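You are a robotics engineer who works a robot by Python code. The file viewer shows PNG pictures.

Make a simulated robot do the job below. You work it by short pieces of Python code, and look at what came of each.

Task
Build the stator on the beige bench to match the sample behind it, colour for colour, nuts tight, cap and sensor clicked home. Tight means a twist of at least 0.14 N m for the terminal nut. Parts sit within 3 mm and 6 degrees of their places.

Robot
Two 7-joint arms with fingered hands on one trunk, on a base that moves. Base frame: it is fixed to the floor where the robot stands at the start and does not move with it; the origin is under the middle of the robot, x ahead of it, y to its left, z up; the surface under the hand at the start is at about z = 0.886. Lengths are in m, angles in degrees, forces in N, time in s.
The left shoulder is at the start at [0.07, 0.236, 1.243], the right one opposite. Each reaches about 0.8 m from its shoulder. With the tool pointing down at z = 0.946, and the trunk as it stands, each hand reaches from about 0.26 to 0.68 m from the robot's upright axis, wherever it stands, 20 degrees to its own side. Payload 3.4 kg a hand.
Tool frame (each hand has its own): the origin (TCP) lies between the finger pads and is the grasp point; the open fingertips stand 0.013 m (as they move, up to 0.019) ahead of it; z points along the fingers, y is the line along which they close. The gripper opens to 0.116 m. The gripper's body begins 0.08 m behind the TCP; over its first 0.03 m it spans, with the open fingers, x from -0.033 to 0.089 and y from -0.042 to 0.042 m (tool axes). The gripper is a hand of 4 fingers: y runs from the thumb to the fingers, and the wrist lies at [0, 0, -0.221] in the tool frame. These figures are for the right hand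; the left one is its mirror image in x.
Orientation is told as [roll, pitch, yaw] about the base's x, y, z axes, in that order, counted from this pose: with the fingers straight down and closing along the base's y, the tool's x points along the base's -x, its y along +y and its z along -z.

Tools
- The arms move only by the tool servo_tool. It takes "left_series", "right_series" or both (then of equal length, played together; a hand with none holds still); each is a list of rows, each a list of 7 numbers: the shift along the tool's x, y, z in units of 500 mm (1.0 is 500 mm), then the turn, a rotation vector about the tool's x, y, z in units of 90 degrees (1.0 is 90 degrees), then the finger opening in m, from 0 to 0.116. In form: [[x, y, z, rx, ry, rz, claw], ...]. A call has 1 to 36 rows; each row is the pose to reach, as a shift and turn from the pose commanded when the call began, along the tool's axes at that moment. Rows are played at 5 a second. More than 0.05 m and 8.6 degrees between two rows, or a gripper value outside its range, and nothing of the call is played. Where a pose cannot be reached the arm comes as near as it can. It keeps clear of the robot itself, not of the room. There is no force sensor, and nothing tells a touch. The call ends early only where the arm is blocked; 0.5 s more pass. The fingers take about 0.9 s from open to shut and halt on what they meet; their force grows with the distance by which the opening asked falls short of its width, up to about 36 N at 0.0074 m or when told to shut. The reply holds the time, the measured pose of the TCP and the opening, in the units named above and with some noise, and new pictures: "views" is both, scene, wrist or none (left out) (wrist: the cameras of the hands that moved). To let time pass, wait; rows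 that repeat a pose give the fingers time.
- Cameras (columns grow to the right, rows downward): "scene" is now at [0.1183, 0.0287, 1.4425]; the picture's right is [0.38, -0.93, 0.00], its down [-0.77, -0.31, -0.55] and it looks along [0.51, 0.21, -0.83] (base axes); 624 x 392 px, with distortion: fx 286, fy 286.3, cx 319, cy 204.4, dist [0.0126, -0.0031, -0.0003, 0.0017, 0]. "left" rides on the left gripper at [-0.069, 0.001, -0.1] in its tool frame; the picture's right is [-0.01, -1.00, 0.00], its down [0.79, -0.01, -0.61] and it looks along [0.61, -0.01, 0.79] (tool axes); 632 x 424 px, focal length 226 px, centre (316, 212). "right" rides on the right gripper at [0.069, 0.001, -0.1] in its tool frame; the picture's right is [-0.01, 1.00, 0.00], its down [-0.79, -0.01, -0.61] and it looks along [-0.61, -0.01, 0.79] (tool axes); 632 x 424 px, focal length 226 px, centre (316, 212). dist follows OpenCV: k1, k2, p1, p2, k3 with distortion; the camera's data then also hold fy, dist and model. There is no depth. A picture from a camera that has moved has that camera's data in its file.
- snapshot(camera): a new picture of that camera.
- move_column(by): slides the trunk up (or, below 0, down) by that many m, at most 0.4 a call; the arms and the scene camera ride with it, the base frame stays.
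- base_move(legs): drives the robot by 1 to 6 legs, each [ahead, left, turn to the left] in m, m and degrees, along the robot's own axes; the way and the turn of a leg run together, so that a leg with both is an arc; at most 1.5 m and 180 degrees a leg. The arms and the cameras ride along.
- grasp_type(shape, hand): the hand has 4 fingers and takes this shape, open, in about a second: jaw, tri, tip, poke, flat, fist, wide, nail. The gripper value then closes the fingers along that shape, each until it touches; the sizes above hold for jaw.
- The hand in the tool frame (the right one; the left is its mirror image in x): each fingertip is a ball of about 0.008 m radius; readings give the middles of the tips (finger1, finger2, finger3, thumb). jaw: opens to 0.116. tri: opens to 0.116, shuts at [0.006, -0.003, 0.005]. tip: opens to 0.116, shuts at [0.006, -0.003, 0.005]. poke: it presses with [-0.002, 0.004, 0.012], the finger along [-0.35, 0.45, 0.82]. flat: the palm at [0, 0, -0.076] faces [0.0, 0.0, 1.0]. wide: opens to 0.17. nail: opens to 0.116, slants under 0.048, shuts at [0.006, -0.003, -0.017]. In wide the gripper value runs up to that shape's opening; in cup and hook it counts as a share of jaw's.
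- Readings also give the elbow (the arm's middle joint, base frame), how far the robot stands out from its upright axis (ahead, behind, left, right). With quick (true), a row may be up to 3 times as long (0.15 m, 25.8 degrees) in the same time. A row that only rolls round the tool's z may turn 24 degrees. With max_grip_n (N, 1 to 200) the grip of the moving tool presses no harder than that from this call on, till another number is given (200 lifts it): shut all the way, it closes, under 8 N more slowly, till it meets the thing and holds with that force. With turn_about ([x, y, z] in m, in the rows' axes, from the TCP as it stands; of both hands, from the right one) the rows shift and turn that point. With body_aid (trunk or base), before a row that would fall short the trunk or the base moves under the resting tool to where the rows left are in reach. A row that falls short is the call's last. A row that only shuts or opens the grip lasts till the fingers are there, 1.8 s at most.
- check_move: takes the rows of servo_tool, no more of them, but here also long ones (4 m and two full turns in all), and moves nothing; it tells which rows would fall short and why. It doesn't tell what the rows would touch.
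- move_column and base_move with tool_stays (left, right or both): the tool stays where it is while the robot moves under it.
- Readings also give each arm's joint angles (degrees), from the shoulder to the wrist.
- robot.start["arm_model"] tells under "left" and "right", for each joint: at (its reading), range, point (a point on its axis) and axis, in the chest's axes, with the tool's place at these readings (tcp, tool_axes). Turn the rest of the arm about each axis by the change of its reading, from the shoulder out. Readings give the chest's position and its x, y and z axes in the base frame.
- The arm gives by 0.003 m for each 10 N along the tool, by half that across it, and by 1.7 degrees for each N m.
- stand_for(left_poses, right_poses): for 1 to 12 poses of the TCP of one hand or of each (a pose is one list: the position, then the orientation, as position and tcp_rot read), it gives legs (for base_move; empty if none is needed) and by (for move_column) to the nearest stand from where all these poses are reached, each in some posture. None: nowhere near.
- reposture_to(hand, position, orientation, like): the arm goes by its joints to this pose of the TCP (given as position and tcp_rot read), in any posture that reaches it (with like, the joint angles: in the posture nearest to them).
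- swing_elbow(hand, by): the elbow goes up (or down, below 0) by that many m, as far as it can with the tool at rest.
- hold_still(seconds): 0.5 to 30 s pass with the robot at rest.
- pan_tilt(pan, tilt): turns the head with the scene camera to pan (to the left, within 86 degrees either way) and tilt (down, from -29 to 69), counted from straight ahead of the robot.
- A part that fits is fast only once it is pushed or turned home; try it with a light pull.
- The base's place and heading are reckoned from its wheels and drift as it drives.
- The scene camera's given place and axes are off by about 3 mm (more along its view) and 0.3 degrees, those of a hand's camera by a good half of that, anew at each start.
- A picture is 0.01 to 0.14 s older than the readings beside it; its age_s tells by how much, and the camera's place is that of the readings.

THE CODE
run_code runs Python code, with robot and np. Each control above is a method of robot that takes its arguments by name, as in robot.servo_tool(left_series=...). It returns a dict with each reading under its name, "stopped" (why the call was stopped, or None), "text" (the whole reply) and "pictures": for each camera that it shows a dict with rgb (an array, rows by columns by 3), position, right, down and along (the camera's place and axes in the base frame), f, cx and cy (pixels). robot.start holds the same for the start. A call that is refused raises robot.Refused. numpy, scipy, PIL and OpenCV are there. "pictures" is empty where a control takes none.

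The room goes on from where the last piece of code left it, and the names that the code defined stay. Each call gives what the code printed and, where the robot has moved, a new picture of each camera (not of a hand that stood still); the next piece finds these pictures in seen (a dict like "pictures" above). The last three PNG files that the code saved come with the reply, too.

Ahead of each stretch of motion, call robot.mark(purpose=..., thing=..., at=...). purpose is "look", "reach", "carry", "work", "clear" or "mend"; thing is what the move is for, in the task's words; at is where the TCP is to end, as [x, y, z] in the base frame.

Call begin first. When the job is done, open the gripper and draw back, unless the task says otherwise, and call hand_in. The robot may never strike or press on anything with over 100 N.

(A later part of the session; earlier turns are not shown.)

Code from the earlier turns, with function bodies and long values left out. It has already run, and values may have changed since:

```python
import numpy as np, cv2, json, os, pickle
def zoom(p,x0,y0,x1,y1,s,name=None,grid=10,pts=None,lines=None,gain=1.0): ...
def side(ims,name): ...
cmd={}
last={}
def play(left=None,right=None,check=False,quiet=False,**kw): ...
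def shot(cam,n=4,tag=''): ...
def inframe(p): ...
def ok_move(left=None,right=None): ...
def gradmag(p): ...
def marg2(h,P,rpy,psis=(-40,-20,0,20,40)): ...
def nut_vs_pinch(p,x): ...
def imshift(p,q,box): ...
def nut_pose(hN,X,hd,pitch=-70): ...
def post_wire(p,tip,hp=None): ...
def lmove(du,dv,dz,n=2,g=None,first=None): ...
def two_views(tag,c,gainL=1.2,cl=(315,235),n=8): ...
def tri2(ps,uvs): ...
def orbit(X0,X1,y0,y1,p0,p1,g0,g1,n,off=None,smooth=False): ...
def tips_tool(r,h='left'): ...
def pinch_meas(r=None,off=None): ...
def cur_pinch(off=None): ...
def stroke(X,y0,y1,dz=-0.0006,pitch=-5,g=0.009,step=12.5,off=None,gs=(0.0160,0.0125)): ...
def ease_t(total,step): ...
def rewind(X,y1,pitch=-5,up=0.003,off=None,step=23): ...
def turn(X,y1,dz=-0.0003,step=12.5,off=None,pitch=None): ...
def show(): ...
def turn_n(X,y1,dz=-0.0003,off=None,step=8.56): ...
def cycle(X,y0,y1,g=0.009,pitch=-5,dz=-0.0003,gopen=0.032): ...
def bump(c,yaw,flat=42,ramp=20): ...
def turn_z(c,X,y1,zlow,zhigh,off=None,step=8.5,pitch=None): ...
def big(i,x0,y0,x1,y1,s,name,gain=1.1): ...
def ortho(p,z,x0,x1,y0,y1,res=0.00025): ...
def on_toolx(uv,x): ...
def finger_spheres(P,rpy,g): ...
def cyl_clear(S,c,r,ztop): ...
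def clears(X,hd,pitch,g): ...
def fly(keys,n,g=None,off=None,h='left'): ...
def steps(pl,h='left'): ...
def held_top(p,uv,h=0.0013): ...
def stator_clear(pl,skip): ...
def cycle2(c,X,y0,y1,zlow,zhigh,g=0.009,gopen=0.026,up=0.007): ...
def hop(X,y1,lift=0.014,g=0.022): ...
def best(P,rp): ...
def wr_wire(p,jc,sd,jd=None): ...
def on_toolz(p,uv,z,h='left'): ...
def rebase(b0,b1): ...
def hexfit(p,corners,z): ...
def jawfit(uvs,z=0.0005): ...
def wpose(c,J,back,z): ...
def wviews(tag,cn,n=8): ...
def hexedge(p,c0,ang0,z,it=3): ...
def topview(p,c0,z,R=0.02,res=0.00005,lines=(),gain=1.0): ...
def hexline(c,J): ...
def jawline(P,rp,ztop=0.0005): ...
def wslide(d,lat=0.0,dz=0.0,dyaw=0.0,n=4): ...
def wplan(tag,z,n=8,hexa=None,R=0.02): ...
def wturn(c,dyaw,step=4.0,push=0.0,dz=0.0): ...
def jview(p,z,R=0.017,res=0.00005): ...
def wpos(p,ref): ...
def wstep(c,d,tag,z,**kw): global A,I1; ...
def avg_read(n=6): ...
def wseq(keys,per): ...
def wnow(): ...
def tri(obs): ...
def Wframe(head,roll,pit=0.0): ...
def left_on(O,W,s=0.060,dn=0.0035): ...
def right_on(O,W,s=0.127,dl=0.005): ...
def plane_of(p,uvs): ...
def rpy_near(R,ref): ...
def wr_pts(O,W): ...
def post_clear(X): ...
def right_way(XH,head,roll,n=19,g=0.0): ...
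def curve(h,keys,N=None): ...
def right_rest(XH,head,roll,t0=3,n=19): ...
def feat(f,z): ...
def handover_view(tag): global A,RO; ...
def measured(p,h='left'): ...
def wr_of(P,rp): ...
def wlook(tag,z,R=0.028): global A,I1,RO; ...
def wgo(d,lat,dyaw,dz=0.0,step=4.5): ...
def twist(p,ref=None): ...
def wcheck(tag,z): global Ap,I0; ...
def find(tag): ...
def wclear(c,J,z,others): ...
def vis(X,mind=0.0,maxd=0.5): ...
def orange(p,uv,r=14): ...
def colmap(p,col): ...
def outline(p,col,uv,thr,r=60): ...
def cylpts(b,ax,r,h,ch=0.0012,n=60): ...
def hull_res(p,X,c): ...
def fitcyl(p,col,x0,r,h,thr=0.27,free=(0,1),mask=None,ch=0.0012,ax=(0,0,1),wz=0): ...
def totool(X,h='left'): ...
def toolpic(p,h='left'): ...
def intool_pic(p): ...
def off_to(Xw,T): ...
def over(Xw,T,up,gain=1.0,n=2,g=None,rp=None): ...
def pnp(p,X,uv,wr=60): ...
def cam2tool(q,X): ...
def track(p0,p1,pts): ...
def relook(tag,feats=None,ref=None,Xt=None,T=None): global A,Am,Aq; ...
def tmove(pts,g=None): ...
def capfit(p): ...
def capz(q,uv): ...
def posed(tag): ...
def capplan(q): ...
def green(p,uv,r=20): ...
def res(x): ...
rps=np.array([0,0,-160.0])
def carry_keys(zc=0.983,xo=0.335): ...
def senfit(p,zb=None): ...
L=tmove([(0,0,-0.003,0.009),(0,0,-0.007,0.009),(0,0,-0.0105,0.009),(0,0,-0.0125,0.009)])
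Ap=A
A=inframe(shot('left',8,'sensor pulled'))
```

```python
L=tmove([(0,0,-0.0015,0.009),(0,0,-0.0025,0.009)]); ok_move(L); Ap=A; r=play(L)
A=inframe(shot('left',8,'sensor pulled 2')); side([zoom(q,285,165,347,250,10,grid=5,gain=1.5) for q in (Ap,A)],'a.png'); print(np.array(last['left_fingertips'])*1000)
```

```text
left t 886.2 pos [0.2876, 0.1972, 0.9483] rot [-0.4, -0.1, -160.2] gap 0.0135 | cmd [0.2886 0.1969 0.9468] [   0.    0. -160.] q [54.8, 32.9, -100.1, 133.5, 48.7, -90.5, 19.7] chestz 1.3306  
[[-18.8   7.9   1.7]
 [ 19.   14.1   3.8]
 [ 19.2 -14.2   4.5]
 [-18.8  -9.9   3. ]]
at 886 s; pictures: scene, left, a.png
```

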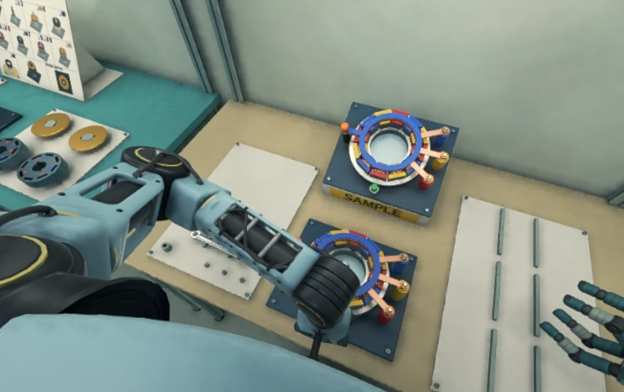

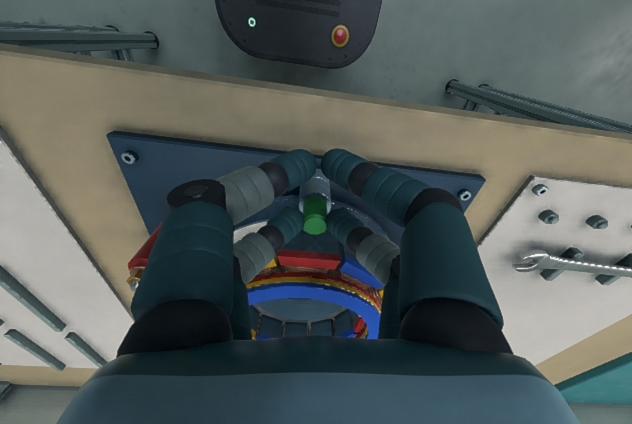

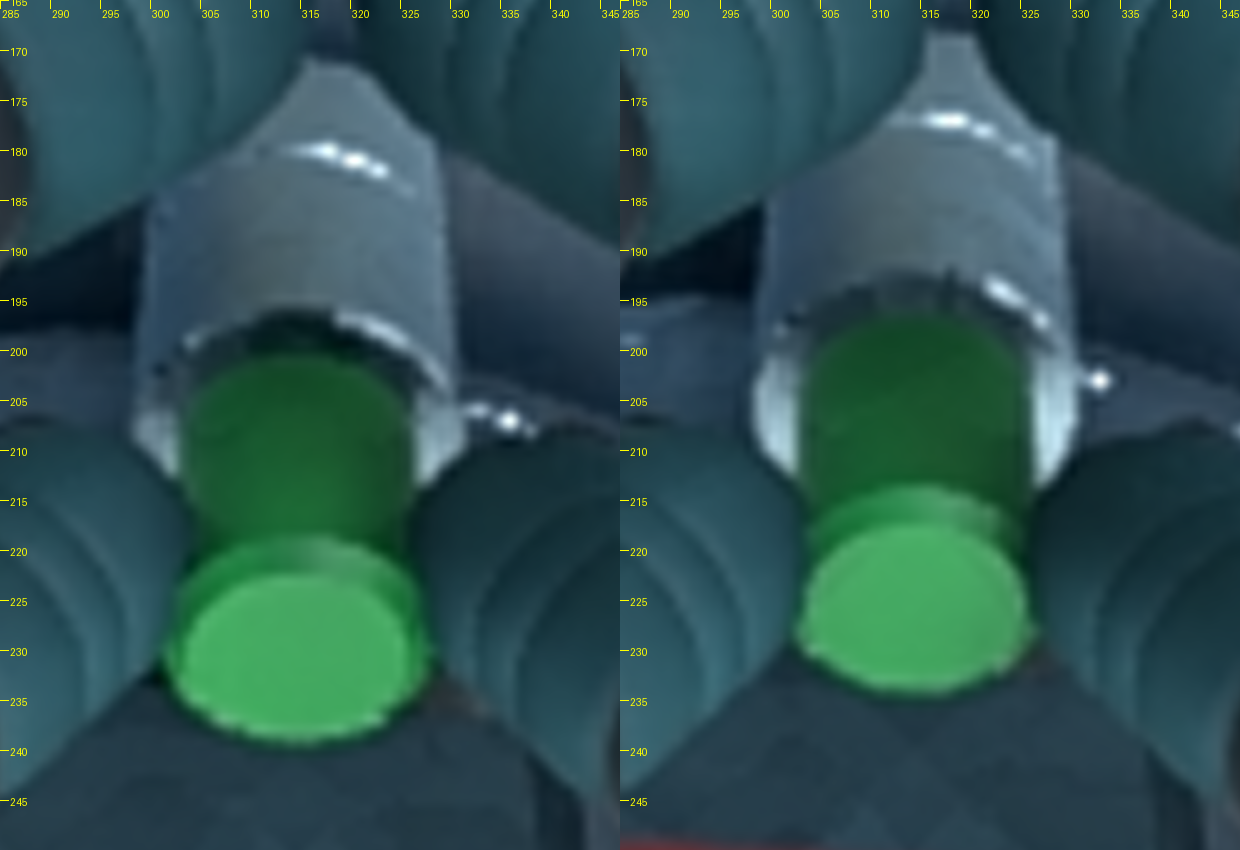

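```python
c0=cmd['left']; P0=c0['P'].copy()
L=curve('left',[(1,P0,rps,0.020),(2,P0+[0,0,0.004],rps,0.026),(4.5,P0+[0.003,0.003,0.036],rps,0.030),(8.5,[0.337,0.30,1.0],rps,0.04),(12,[0.365,0.42,1.025],rps,0.07),(15.6,[0.385,0.52,1.04],rps,0.09)]); print(steps(L))
OB2=[(0.417,0.23,0.069,0.962),(0.3914,0.339,0.010,0.976)]
print([round(1000*min(cyl_clear(np.array(finger_spheres(P,rp,g)),np.array([x,y]),r_,z) for x,y,r_,z in OB2)) for P,rp,g in L])
ok_move(L); robot.mark(purpose='clear',thing='sensor',at=L[-1][0].tolist()); r=play(L)
S=shot('scene',12,'scene: final'); A=inframe(shot('left',8,'final')); RO=inframe(shot('right',8,'right: final'))
side([zoom(S,280,220,425,340,5,grid=50),zoom(S,325,95,470,215,5,grid=50)],'a.png')
```

```text
(np.float64(0.038), np.float64(0.0))
[36, 36, 36, 35, 34, 23, 19, 23, 30, 23, 30, 49, 67, 88, 110, 123]
left t 890.4 pos [0.385, 0.5196, 1.0395] rot [-0.1, 0.1, -160.1] gap 0.0912 | cmd [0.385 0.52  1.04 ] [   0.    0. -160.] q [67.9, 83.3, -79.6, 118.9, 82.0, -81.1, -47.5] chestz 1.3299
at 890 s; pictures: scene, left, a.png
```

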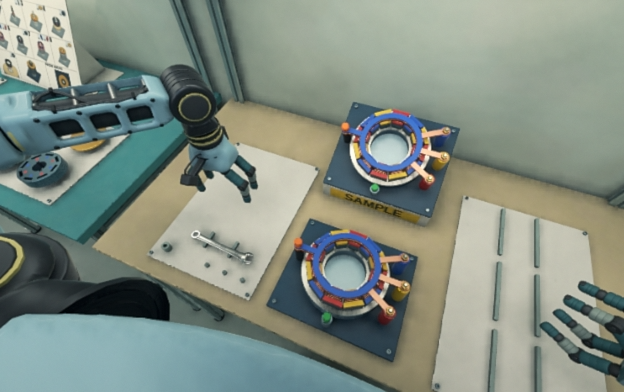

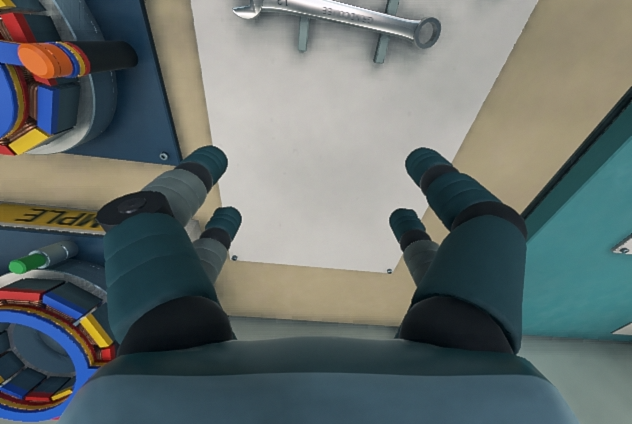

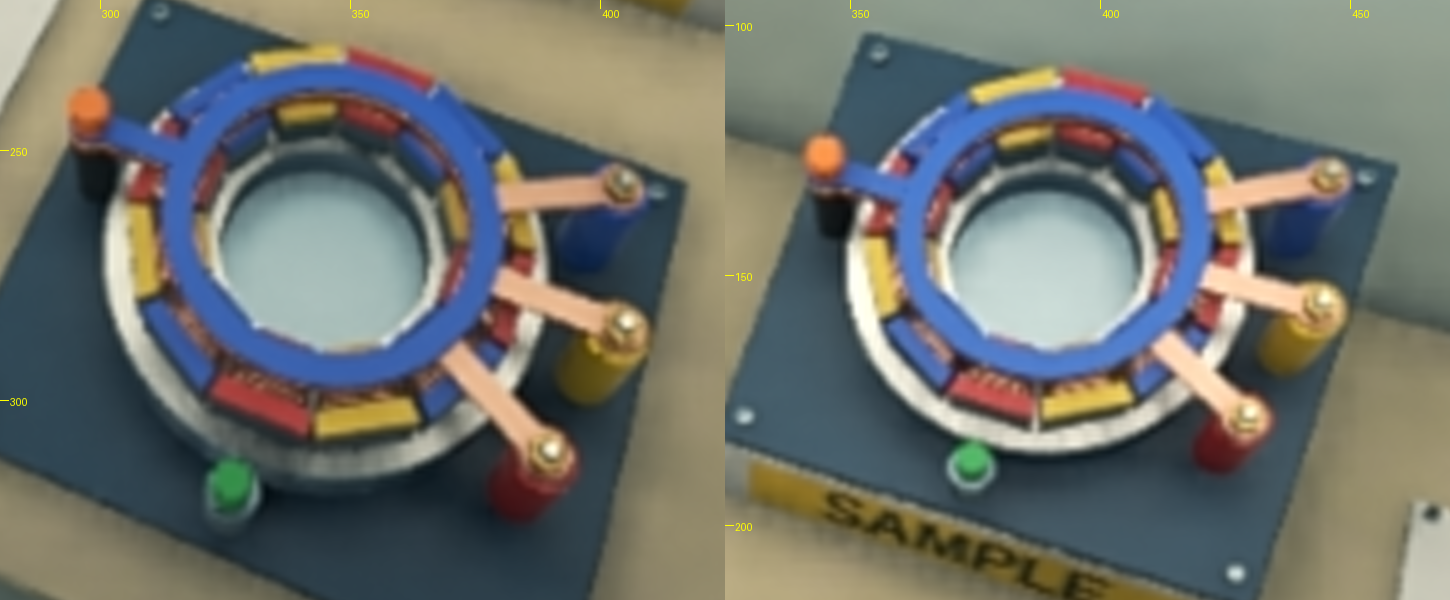

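```python
zoom(A,0,0,150,170,6,grid=50).save('a.png'); zoom(RO,305,130,420,265,8,grid=50,gain=1.2).save('b.png')
side([zoom(S,310,303,345,335,14,grid=50),zoom(S,357,172,392,204,14,grid=50),zoom(S,185,222,260,292,6,grid=50)],'c.png')
```

```text
at 890 s; pictures: a.png, b.png, c.png
```

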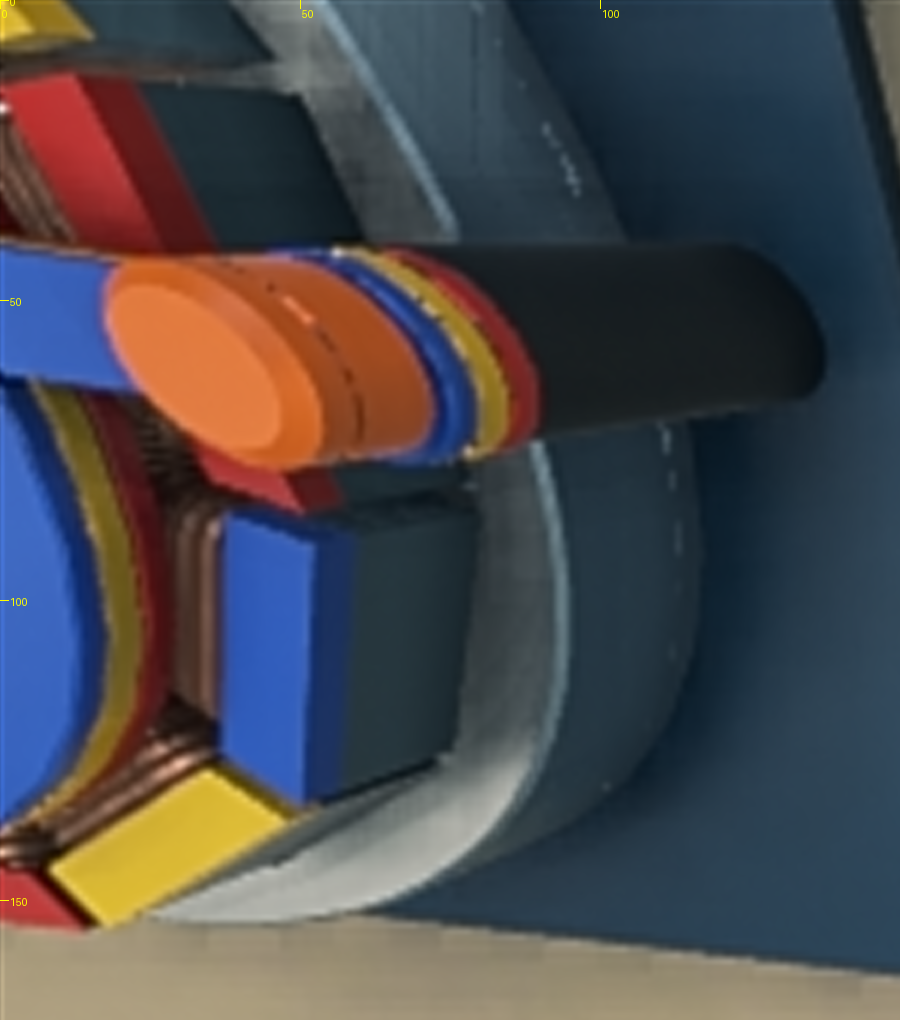

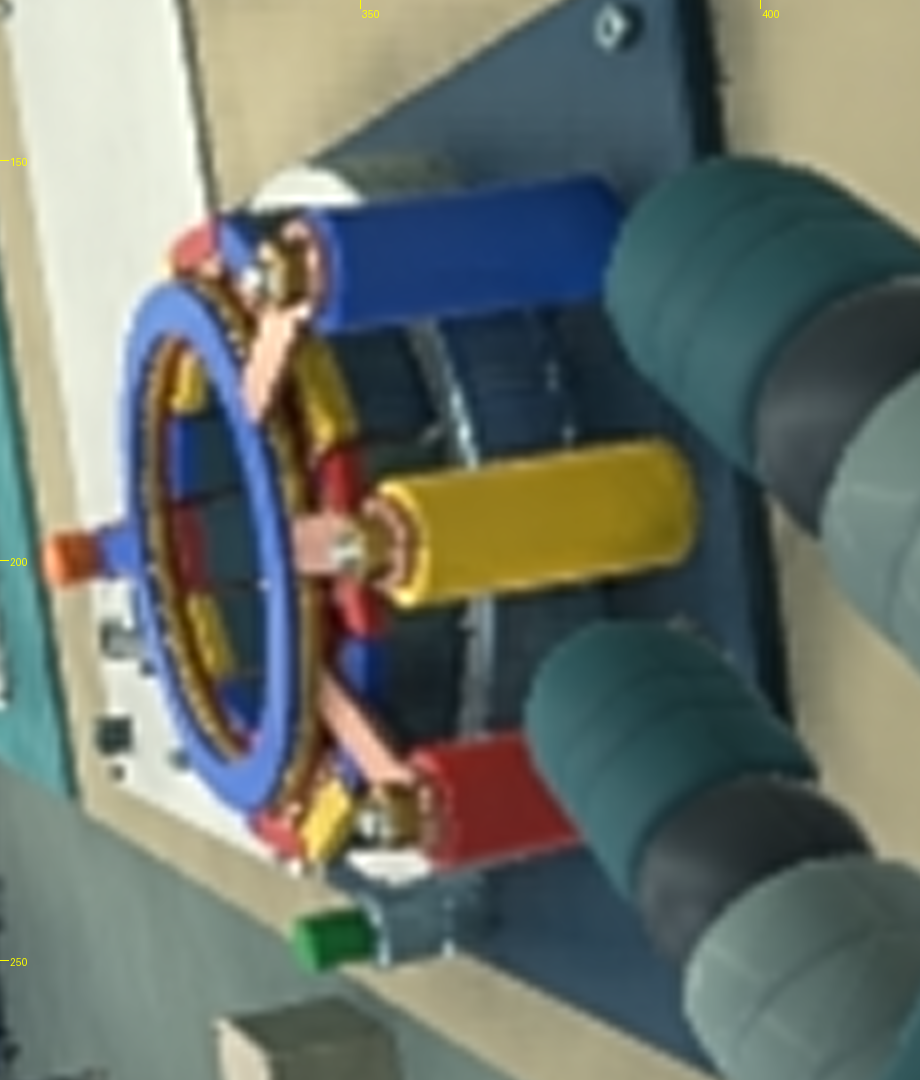

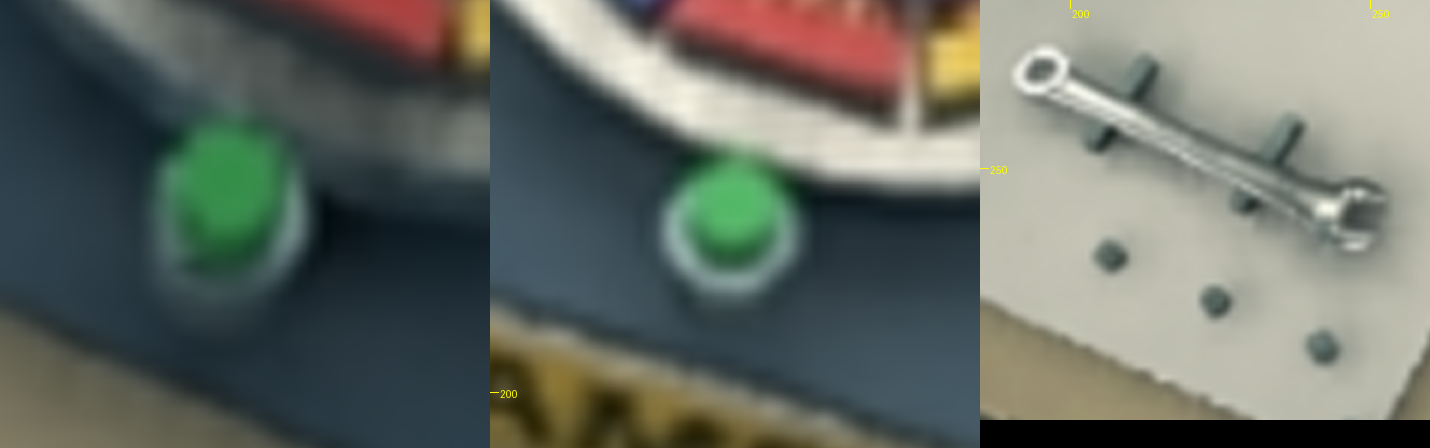

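Request:
hand_in()

```text
Handed in.
```

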